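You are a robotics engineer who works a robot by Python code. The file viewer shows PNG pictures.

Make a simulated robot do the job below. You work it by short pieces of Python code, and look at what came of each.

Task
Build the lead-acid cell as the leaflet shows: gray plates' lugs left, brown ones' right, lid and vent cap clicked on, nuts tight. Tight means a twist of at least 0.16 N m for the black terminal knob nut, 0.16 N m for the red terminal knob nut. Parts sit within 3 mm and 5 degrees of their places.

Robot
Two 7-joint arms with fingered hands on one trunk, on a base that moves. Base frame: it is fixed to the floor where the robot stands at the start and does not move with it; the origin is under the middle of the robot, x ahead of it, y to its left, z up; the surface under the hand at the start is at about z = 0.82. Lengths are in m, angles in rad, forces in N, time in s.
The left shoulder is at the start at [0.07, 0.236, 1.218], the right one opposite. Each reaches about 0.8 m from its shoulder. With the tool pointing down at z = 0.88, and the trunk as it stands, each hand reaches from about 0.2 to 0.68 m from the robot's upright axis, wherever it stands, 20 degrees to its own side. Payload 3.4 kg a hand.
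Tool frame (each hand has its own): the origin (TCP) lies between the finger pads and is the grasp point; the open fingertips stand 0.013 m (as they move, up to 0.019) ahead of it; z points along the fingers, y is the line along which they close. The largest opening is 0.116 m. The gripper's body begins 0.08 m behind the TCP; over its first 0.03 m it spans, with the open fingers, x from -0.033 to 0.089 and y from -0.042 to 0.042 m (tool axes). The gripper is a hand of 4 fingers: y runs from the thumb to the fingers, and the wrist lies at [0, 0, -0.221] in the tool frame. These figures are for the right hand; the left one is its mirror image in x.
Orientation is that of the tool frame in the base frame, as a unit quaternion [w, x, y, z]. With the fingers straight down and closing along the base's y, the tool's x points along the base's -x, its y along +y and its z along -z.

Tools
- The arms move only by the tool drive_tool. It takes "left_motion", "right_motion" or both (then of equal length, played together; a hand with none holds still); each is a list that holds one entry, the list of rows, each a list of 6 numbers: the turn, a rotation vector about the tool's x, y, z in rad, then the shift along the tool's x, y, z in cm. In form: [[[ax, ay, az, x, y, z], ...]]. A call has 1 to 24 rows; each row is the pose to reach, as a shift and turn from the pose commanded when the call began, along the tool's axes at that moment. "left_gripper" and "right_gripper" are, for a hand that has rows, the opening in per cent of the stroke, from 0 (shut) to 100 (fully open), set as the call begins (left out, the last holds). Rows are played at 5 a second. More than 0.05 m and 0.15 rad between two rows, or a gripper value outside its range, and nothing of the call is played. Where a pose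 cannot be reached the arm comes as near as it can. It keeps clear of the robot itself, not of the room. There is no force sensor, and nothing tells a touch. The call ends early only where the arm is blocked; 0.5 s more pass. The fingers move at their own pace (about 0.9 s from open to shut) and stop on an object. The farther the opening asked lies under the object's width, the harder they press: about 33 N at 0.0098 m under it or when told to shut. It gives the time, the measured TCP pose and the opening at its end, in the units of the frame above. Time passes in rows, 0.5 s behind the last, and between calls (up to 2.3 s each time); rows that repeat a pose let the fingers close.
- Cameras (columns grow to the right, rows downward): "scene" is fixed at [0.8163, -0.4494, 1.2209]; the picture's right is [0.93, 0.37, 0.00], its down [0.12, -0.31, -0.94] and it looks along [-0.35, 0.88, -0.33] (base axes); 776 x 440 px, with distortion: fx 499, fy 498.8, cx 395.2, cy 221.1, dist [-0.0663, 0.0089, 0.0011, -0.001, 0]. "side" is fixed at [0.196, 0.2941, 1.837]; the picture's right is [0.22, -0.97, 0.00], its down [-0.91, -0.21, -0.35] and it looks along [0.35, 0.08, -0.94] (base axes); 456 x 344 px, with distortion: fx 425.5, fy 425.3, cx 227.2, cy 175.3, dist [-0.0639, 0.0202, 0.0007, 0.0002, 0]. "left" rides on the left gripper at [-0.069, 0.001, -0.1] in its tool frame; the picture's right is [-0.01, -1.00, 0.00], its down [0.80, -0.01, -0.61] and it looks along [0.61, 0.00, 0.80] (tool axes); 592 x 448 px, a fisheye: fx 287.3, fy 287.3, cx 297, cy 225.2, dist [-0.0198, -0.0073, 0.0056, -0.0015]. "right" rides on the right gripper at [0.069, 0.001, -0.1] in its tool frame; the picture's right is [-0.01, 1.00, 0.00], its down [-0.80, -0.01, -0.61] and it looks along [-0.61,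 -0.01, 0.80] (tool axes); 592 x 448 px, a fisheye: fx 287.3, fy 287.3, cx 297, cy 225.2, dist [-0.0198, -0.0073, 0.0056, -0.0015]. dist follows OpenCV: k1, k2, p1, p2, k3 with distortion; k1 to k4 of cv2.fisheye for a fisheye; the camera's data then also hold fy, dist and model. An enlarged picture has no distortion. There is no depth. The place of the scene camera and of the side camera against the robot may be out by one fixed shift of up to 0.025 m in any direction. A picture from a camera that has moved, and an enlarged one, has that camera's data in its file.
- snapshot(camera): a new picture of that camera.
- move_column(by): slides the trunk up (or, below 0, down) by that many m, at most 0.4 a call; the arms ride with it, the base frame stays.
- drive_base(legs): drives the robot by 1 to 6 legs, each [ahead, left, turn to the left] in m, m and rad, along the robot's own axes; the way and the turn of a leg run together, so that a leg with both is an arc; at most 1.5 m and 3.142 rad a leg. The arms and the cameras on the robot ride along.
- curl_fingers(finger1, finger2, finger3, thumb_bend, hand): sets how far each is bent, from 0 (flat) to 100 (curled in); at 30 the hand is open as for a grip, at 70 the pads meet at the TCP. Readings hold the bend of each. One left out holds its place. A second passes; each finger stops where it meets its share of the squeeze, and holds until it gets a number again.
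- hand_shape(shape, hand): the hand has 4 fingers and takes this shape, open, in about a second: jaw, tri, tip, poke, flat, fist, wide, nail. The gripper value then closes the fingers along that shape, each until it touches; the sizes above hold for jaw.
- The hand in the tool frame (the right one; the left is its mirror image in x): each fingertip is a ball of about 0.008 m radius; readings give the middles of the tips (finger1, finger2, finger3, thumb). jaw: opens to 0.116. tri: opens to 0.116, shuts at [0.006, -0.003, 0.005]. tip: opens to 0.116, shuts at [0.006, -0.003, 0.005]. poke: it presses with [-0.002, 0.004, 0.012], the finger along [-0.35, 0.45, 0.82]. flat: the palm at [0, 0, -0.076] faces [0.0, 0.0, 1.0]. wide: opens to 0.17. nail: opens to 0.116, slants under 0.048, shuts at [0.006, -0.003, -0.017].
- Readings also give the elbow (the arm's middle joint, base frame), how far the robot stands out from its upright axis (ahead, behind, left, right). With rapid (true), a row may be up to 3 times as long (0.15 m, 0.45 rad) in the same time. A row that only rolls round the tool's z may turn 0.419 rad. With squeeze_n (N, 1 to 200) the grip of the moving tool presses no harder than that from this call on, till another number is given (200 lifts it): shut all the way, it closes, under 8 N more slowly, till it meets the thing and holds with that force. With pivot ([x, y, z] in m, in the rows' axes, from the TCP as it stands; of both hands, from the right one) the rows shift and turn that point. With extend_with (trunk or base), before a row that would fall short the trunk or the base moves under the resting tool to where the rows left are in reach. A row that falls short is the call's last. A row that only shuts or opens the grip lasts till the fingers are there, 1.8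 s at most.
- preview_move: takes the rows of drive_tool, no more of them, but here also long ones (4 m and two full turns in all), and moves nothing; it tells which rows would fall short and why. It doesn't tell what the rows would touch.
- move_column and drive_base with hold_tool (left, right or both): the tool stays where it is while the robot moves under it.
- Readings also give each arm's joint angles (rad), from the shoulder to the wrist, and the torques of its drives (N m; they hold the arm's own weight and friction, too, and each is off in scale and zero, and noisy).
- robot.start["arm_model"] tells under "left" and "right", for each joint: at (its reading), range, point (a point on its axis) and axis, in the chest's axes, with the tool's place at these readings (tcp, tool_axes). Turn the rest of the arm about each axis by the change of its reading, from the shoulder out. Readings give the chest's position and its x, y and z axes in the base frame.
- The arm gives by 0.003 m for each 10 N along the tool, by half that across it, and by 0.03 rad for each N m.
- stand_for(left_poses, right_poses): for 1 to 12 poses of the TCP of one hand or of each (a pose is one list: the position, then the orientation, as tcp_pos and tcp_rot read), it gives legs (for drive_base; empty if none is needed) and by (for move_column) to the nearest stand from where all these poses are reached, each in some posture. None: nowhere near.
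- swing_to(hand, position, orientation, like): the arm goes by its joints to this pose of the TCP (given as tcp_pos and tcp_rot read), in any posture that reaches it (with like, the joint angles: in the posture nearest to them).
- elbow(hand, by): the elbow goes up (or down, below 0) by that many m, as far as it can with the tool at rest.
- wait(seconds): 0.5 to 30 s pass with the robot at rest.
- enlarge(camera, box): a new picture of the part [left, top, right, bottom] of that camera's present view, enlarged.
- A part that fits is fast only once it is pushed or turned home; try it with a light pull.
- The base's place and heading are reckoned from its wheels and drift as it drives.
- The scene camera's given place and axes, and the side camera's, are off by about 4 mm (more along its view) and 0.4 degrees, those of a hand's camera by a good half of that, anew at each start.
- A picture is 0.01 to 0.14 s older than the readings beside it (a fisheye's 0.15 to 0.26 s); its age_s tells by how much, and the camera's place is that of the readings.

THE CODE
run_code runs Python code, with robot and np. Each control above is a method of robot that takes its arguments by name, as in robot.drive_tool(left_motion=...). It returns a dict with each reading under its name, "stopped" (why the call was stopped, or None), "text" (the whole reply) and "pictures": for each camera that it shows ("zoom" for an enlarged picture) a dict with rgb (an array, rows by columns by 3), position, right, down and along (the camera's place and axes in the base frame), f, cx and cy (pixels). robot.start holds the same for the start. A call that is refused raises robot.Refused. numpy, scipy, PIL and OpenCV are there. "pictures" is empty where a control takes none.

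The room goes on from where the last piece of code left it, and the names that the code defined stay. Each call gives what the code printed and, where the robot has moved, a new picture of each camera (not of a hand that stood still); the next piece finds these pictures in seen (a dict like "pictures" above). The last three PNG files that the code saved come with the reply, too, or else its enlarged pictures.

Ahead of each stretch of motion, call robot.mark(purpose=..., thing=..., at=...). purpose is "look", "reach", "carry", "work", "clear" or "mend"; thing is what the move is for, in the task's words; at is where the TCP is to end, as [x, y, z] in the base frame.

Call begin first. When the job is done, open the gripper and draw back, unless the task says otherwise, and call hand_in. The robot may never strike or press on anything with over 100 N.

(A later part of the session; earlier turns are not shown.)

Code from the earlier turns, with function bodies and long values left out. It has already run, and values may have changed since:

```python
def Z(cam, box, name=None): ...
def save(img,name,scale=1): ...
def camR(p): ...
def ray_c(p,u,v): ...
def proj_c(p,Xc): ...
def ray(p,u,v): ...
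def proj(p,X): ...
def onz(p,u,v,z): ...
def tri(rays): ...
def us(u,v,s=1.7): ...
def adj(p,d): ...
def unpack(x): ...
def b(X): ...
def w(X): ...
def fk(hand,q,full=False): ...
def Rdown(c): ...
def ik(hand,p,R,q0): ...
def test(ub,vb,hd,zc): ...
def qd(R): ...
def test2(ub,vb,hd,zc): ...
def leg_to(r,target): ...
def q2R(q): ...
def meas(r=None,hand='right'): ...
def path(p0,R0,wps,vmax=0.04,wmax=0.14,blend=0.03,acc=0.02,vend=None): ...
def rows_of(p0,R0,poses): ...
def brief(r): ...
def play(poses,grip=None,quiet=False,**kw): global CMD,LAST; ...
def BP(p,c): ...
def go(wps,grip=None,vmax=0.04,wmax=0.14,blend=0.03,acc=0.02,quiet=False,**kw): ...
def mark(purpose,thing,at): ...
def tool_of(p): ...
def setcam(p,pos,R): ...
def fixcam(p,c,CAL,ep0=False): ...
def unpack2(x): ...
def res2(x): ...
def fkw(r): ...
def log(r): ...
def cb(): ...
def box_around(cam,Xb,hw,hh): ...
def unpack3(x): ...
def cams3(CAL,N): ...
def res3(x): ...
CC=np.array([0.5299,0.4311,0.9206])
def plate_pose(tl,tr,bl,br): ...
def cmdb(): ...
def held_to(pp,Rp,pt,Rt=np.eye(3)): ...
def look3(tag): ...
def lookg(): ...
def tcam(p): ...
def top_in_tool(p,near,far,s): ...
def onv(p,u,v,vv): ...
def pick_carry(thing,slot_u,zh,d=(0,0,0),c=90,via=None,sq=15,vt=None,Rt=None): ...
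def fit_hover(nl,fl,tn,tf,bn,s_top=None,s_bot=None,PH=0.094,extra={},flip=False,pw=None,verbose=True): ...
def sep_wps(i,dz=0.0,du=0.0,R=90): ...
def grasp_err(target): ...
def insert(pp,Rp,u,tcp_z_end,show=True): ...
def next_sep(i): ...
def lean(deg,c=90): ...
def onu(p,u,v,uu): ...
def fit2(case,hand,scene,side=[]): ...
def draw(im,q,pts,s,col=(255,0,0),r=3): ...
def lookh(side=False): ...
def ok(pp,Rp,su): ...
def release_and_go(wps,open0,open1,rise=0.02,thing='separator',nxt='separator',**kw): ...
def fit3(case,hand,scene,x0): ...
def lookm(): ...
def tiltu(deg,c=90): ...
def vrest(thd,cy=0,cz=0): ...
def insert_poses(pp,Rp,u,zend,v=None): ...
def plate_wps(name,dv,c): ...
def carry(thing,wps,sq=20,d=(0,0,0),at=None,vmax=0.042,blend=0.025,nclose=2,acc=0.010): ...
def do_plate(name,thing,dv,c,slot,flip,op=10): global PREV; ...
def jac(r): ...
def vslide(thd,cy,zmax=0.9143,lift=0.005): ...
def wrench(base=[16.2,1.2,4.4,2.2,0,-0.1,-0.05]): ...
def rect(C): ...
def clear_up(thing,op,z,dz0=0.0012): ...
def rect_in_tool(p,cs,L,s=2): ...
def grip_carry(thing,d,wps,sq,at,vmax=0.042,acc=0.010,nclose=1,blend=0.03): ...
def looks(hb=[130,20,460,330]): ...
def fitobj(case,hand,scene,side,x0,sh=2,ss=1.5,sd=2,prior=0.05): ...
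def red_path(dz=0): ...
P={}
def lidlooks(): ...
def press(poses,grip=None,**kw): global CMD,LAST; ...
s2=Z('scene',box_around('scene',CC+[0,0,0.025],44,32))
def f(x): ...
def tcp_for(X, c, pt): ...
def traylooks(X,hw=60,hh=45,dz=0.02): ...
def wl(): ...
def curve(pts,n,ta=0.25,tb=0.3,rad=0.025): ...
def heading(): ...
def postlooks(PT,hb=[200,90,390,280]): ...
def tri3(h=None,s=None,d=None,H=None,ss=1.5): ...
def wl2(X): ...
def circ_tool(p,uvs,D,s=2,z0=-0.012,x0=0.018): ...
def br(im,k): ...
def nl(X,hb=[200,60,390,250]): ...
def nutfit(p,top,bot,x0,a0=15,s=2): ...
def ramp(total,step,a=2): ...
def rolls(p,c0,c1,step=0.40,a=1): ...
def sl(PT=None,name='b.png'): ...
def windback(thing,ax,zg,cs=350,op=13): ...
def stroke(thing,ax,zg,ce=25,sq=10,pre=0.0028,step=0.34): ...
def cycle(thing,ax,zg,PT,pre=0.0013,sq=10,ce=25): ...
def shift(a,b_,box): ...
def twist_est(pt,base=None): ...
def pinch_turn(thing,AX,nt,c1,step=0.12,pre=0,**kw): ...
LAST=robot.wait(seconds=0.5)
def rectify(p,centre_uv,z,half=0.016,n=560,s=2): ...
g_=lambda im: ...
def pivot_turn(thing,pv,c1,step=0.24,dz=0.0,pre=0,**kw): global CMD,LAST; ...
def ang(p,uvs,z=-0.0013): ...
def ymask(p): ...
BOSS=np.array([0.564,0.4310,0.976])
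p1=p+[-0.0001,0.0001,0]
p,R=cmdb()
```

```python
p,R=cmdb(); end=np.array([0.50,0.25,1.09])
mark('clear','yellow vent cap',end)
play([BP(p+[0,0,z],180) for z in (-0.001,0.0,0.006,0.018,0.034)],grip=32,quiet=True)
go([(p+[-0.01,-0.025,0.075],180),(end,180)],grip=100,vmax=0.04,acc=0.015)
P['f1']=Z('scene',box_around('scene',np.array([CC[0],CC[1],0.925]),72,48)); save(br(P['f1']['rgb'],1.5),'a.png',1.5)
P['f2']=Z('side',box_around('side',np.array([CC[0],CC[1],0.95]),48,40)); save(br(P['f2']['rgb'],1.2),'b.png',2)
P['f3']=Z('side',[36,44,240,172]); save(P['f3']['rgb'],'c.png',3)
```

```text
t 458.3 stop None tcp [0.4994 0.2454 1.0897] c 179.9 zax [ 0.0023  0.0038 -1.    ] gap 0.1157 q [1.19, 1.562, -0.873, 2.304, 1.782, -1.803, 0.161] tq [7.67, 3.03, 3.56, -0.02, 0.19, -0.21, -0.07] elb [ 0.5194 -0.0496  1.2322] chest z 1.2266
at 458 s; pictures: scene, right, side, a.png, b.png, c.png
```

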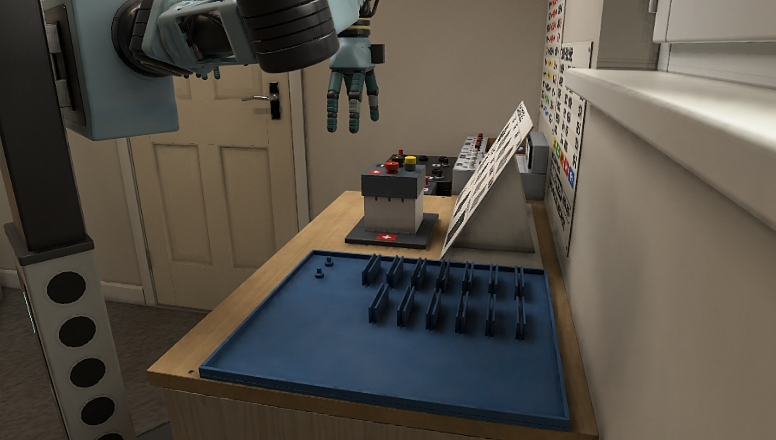

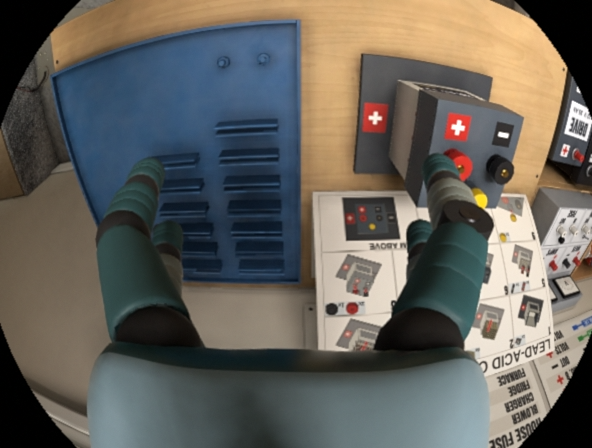

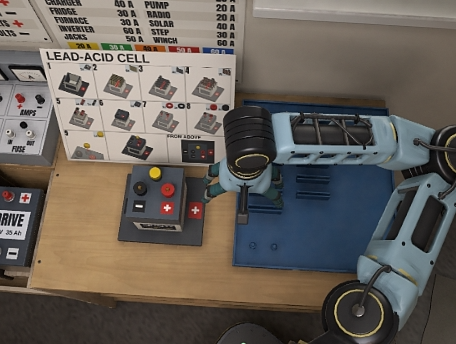

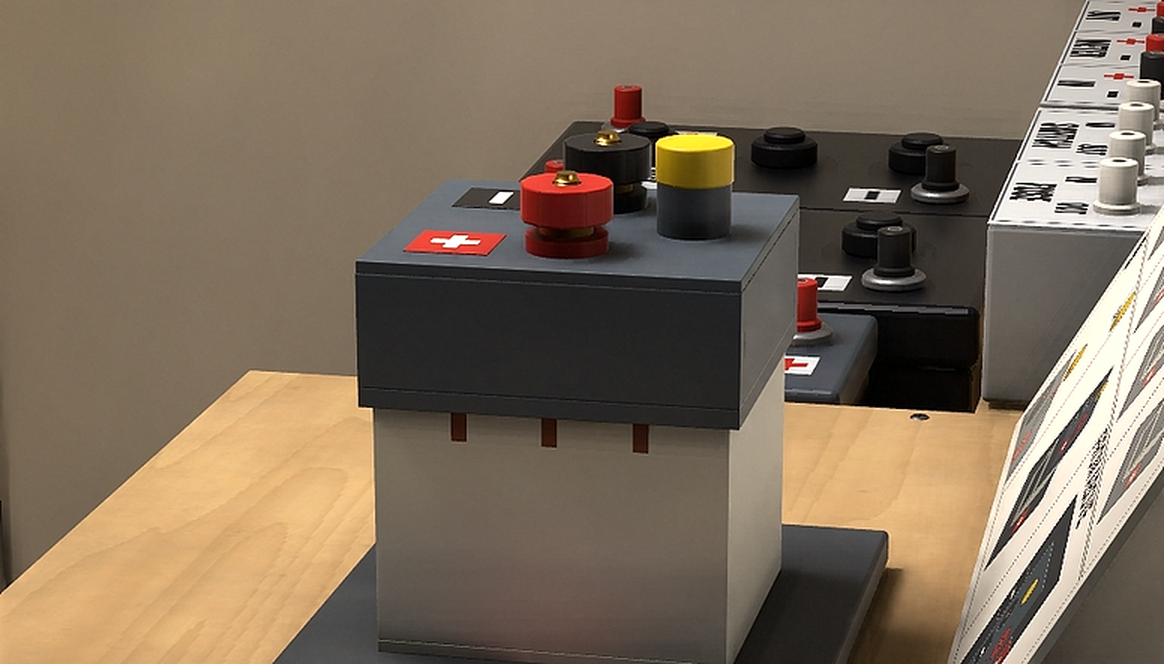

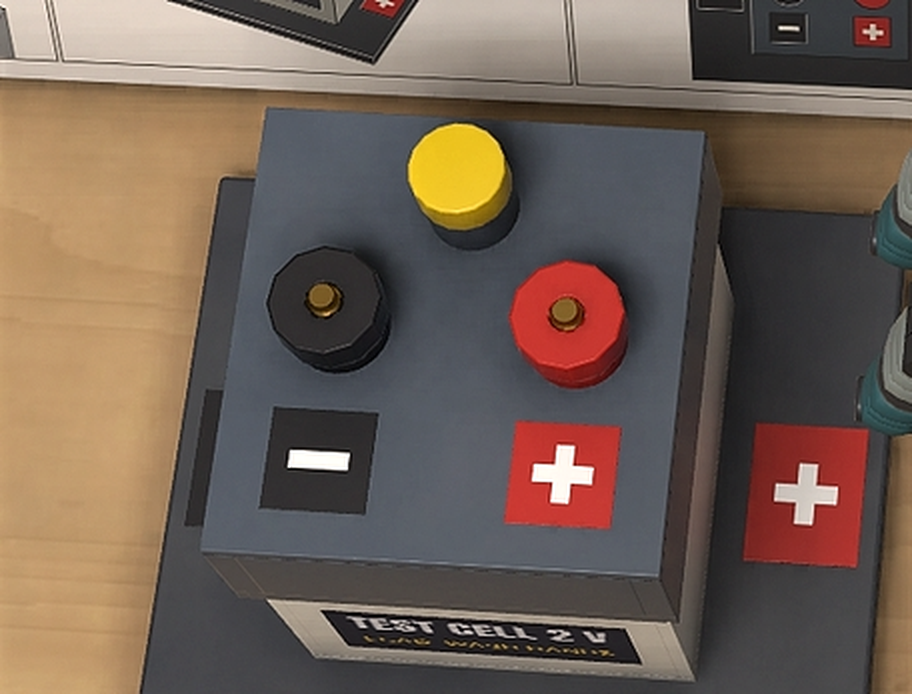

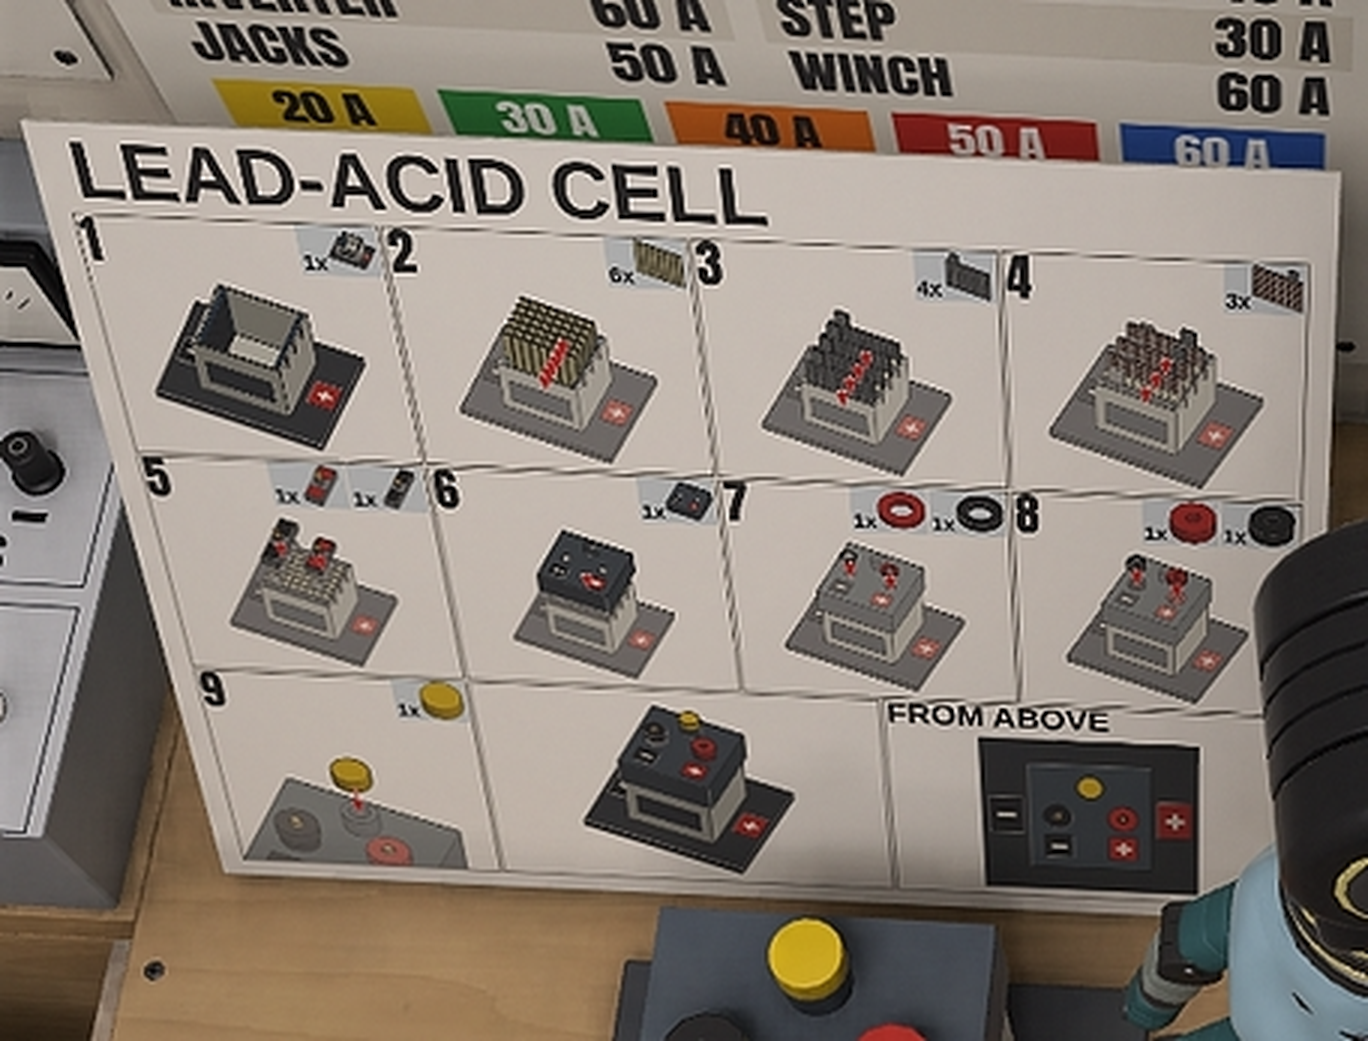

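```python
s3=Z('scene',box_around('scene',np.array(list(CC[:2])+[CC[2] if len(CC)>2 else 0.93])+[0,0,0.025],44,32))
a0=s2['rgb'] if isinstance(s2,dict) else s2
print(a0.shape,s3['rgb'].shape)
save(br(np.vstack([a0,s3['rgb']]),1.5),'a.png',1.3)
sl(np.array([0.545,0.425,0.983]),'b.png')
n1=robot.snapshot(camera='scene')['pictures']['scene']['rgb']; n2=robot.snapshot(camera='side')['pictures']['side']['rgb']
o1=robot.start['pictures']['scene']['rgb']; o2=robot.start['pictures']['side']['rgb']
pad=lambda x:np.pad(x,((0,440-x.shape[0]),(0,0),(0,0)))
save(np.vstack([np.hstack([o1,pad(o2)]),np.hstack([n1,pad(n2)])]),'c.png',1.2)
```

```text
(443, 776, 3) (443, 776, 3)
at 458 s; pictures: a.png, b.png, c.png
```

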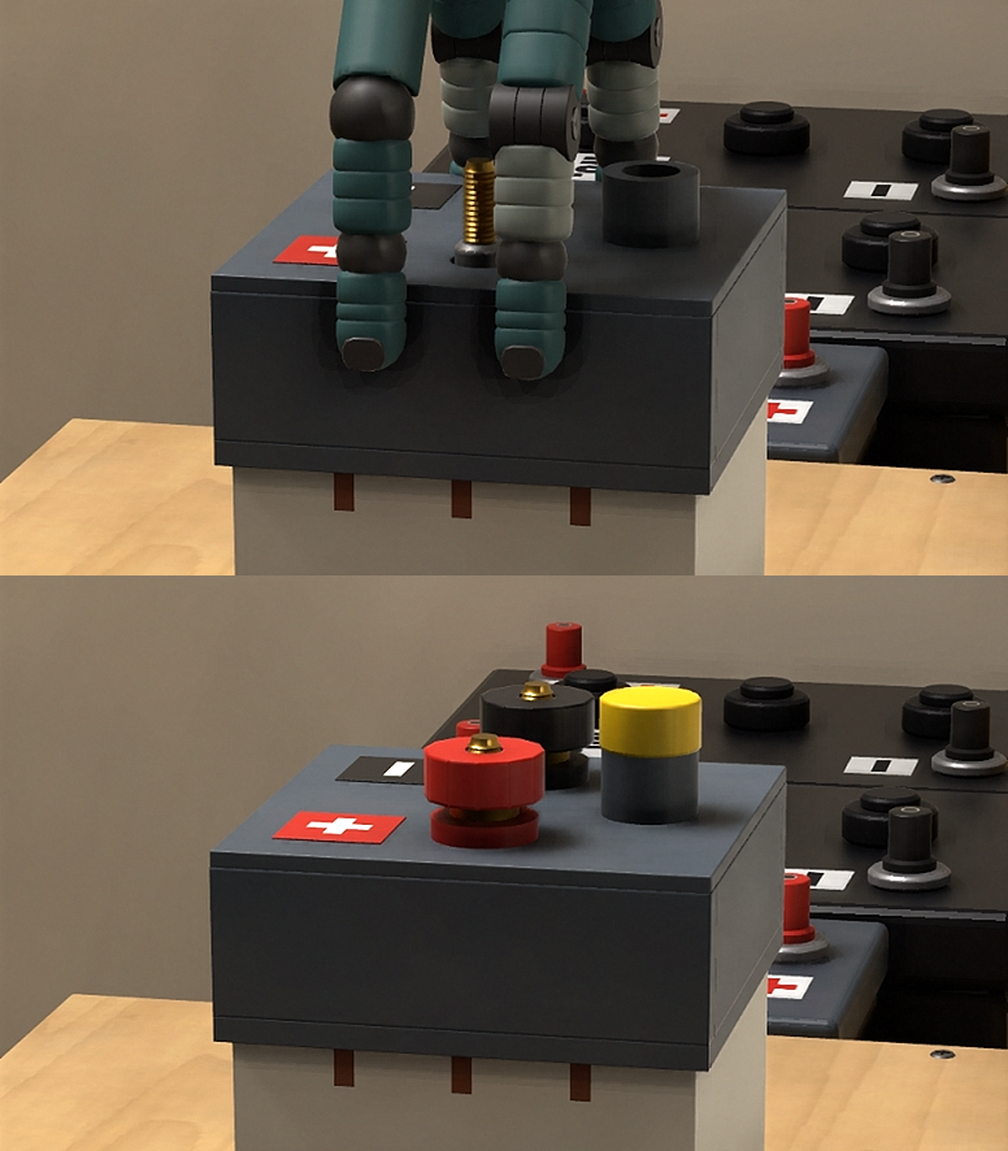

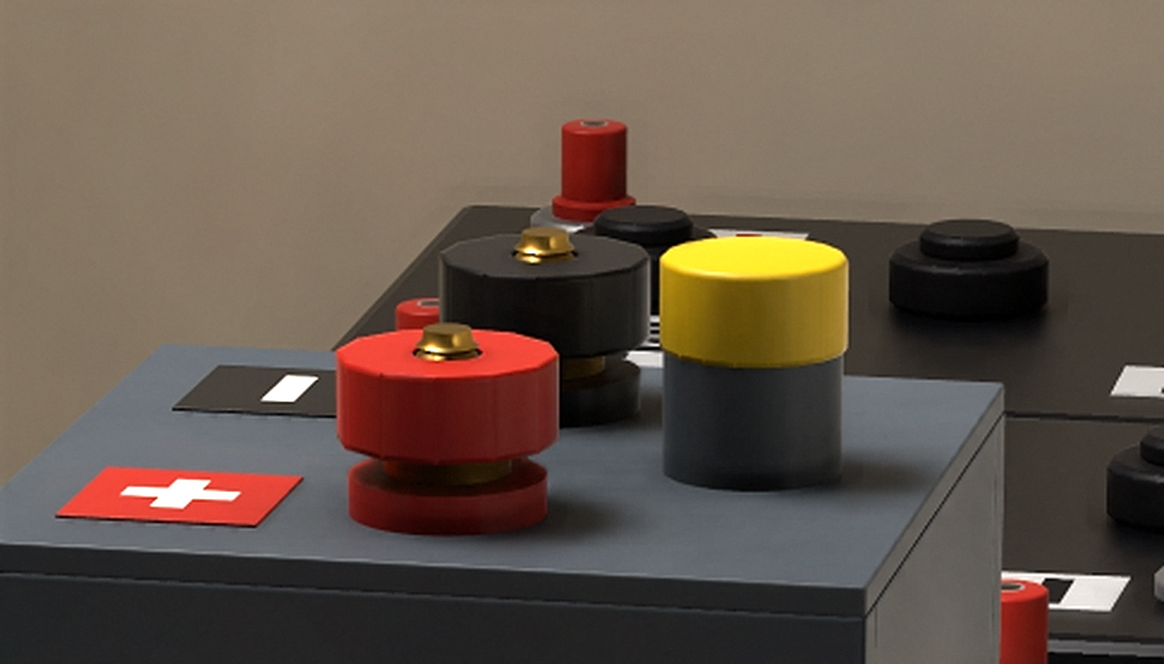

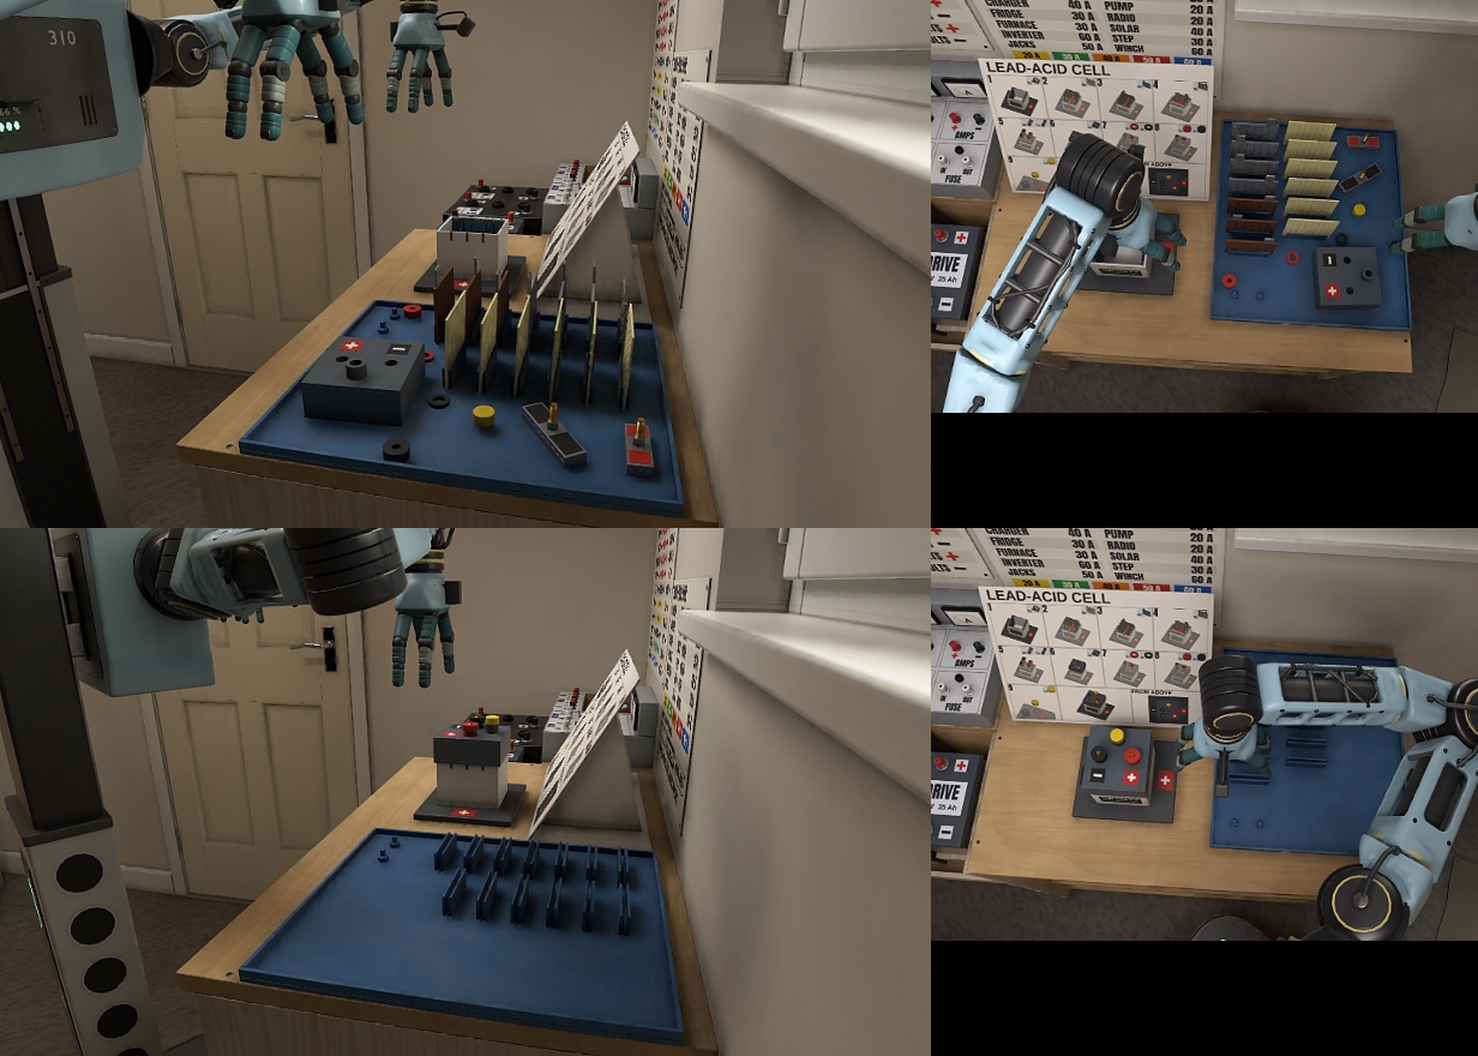

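Request:
hand_in()

```text
Handed in.
```

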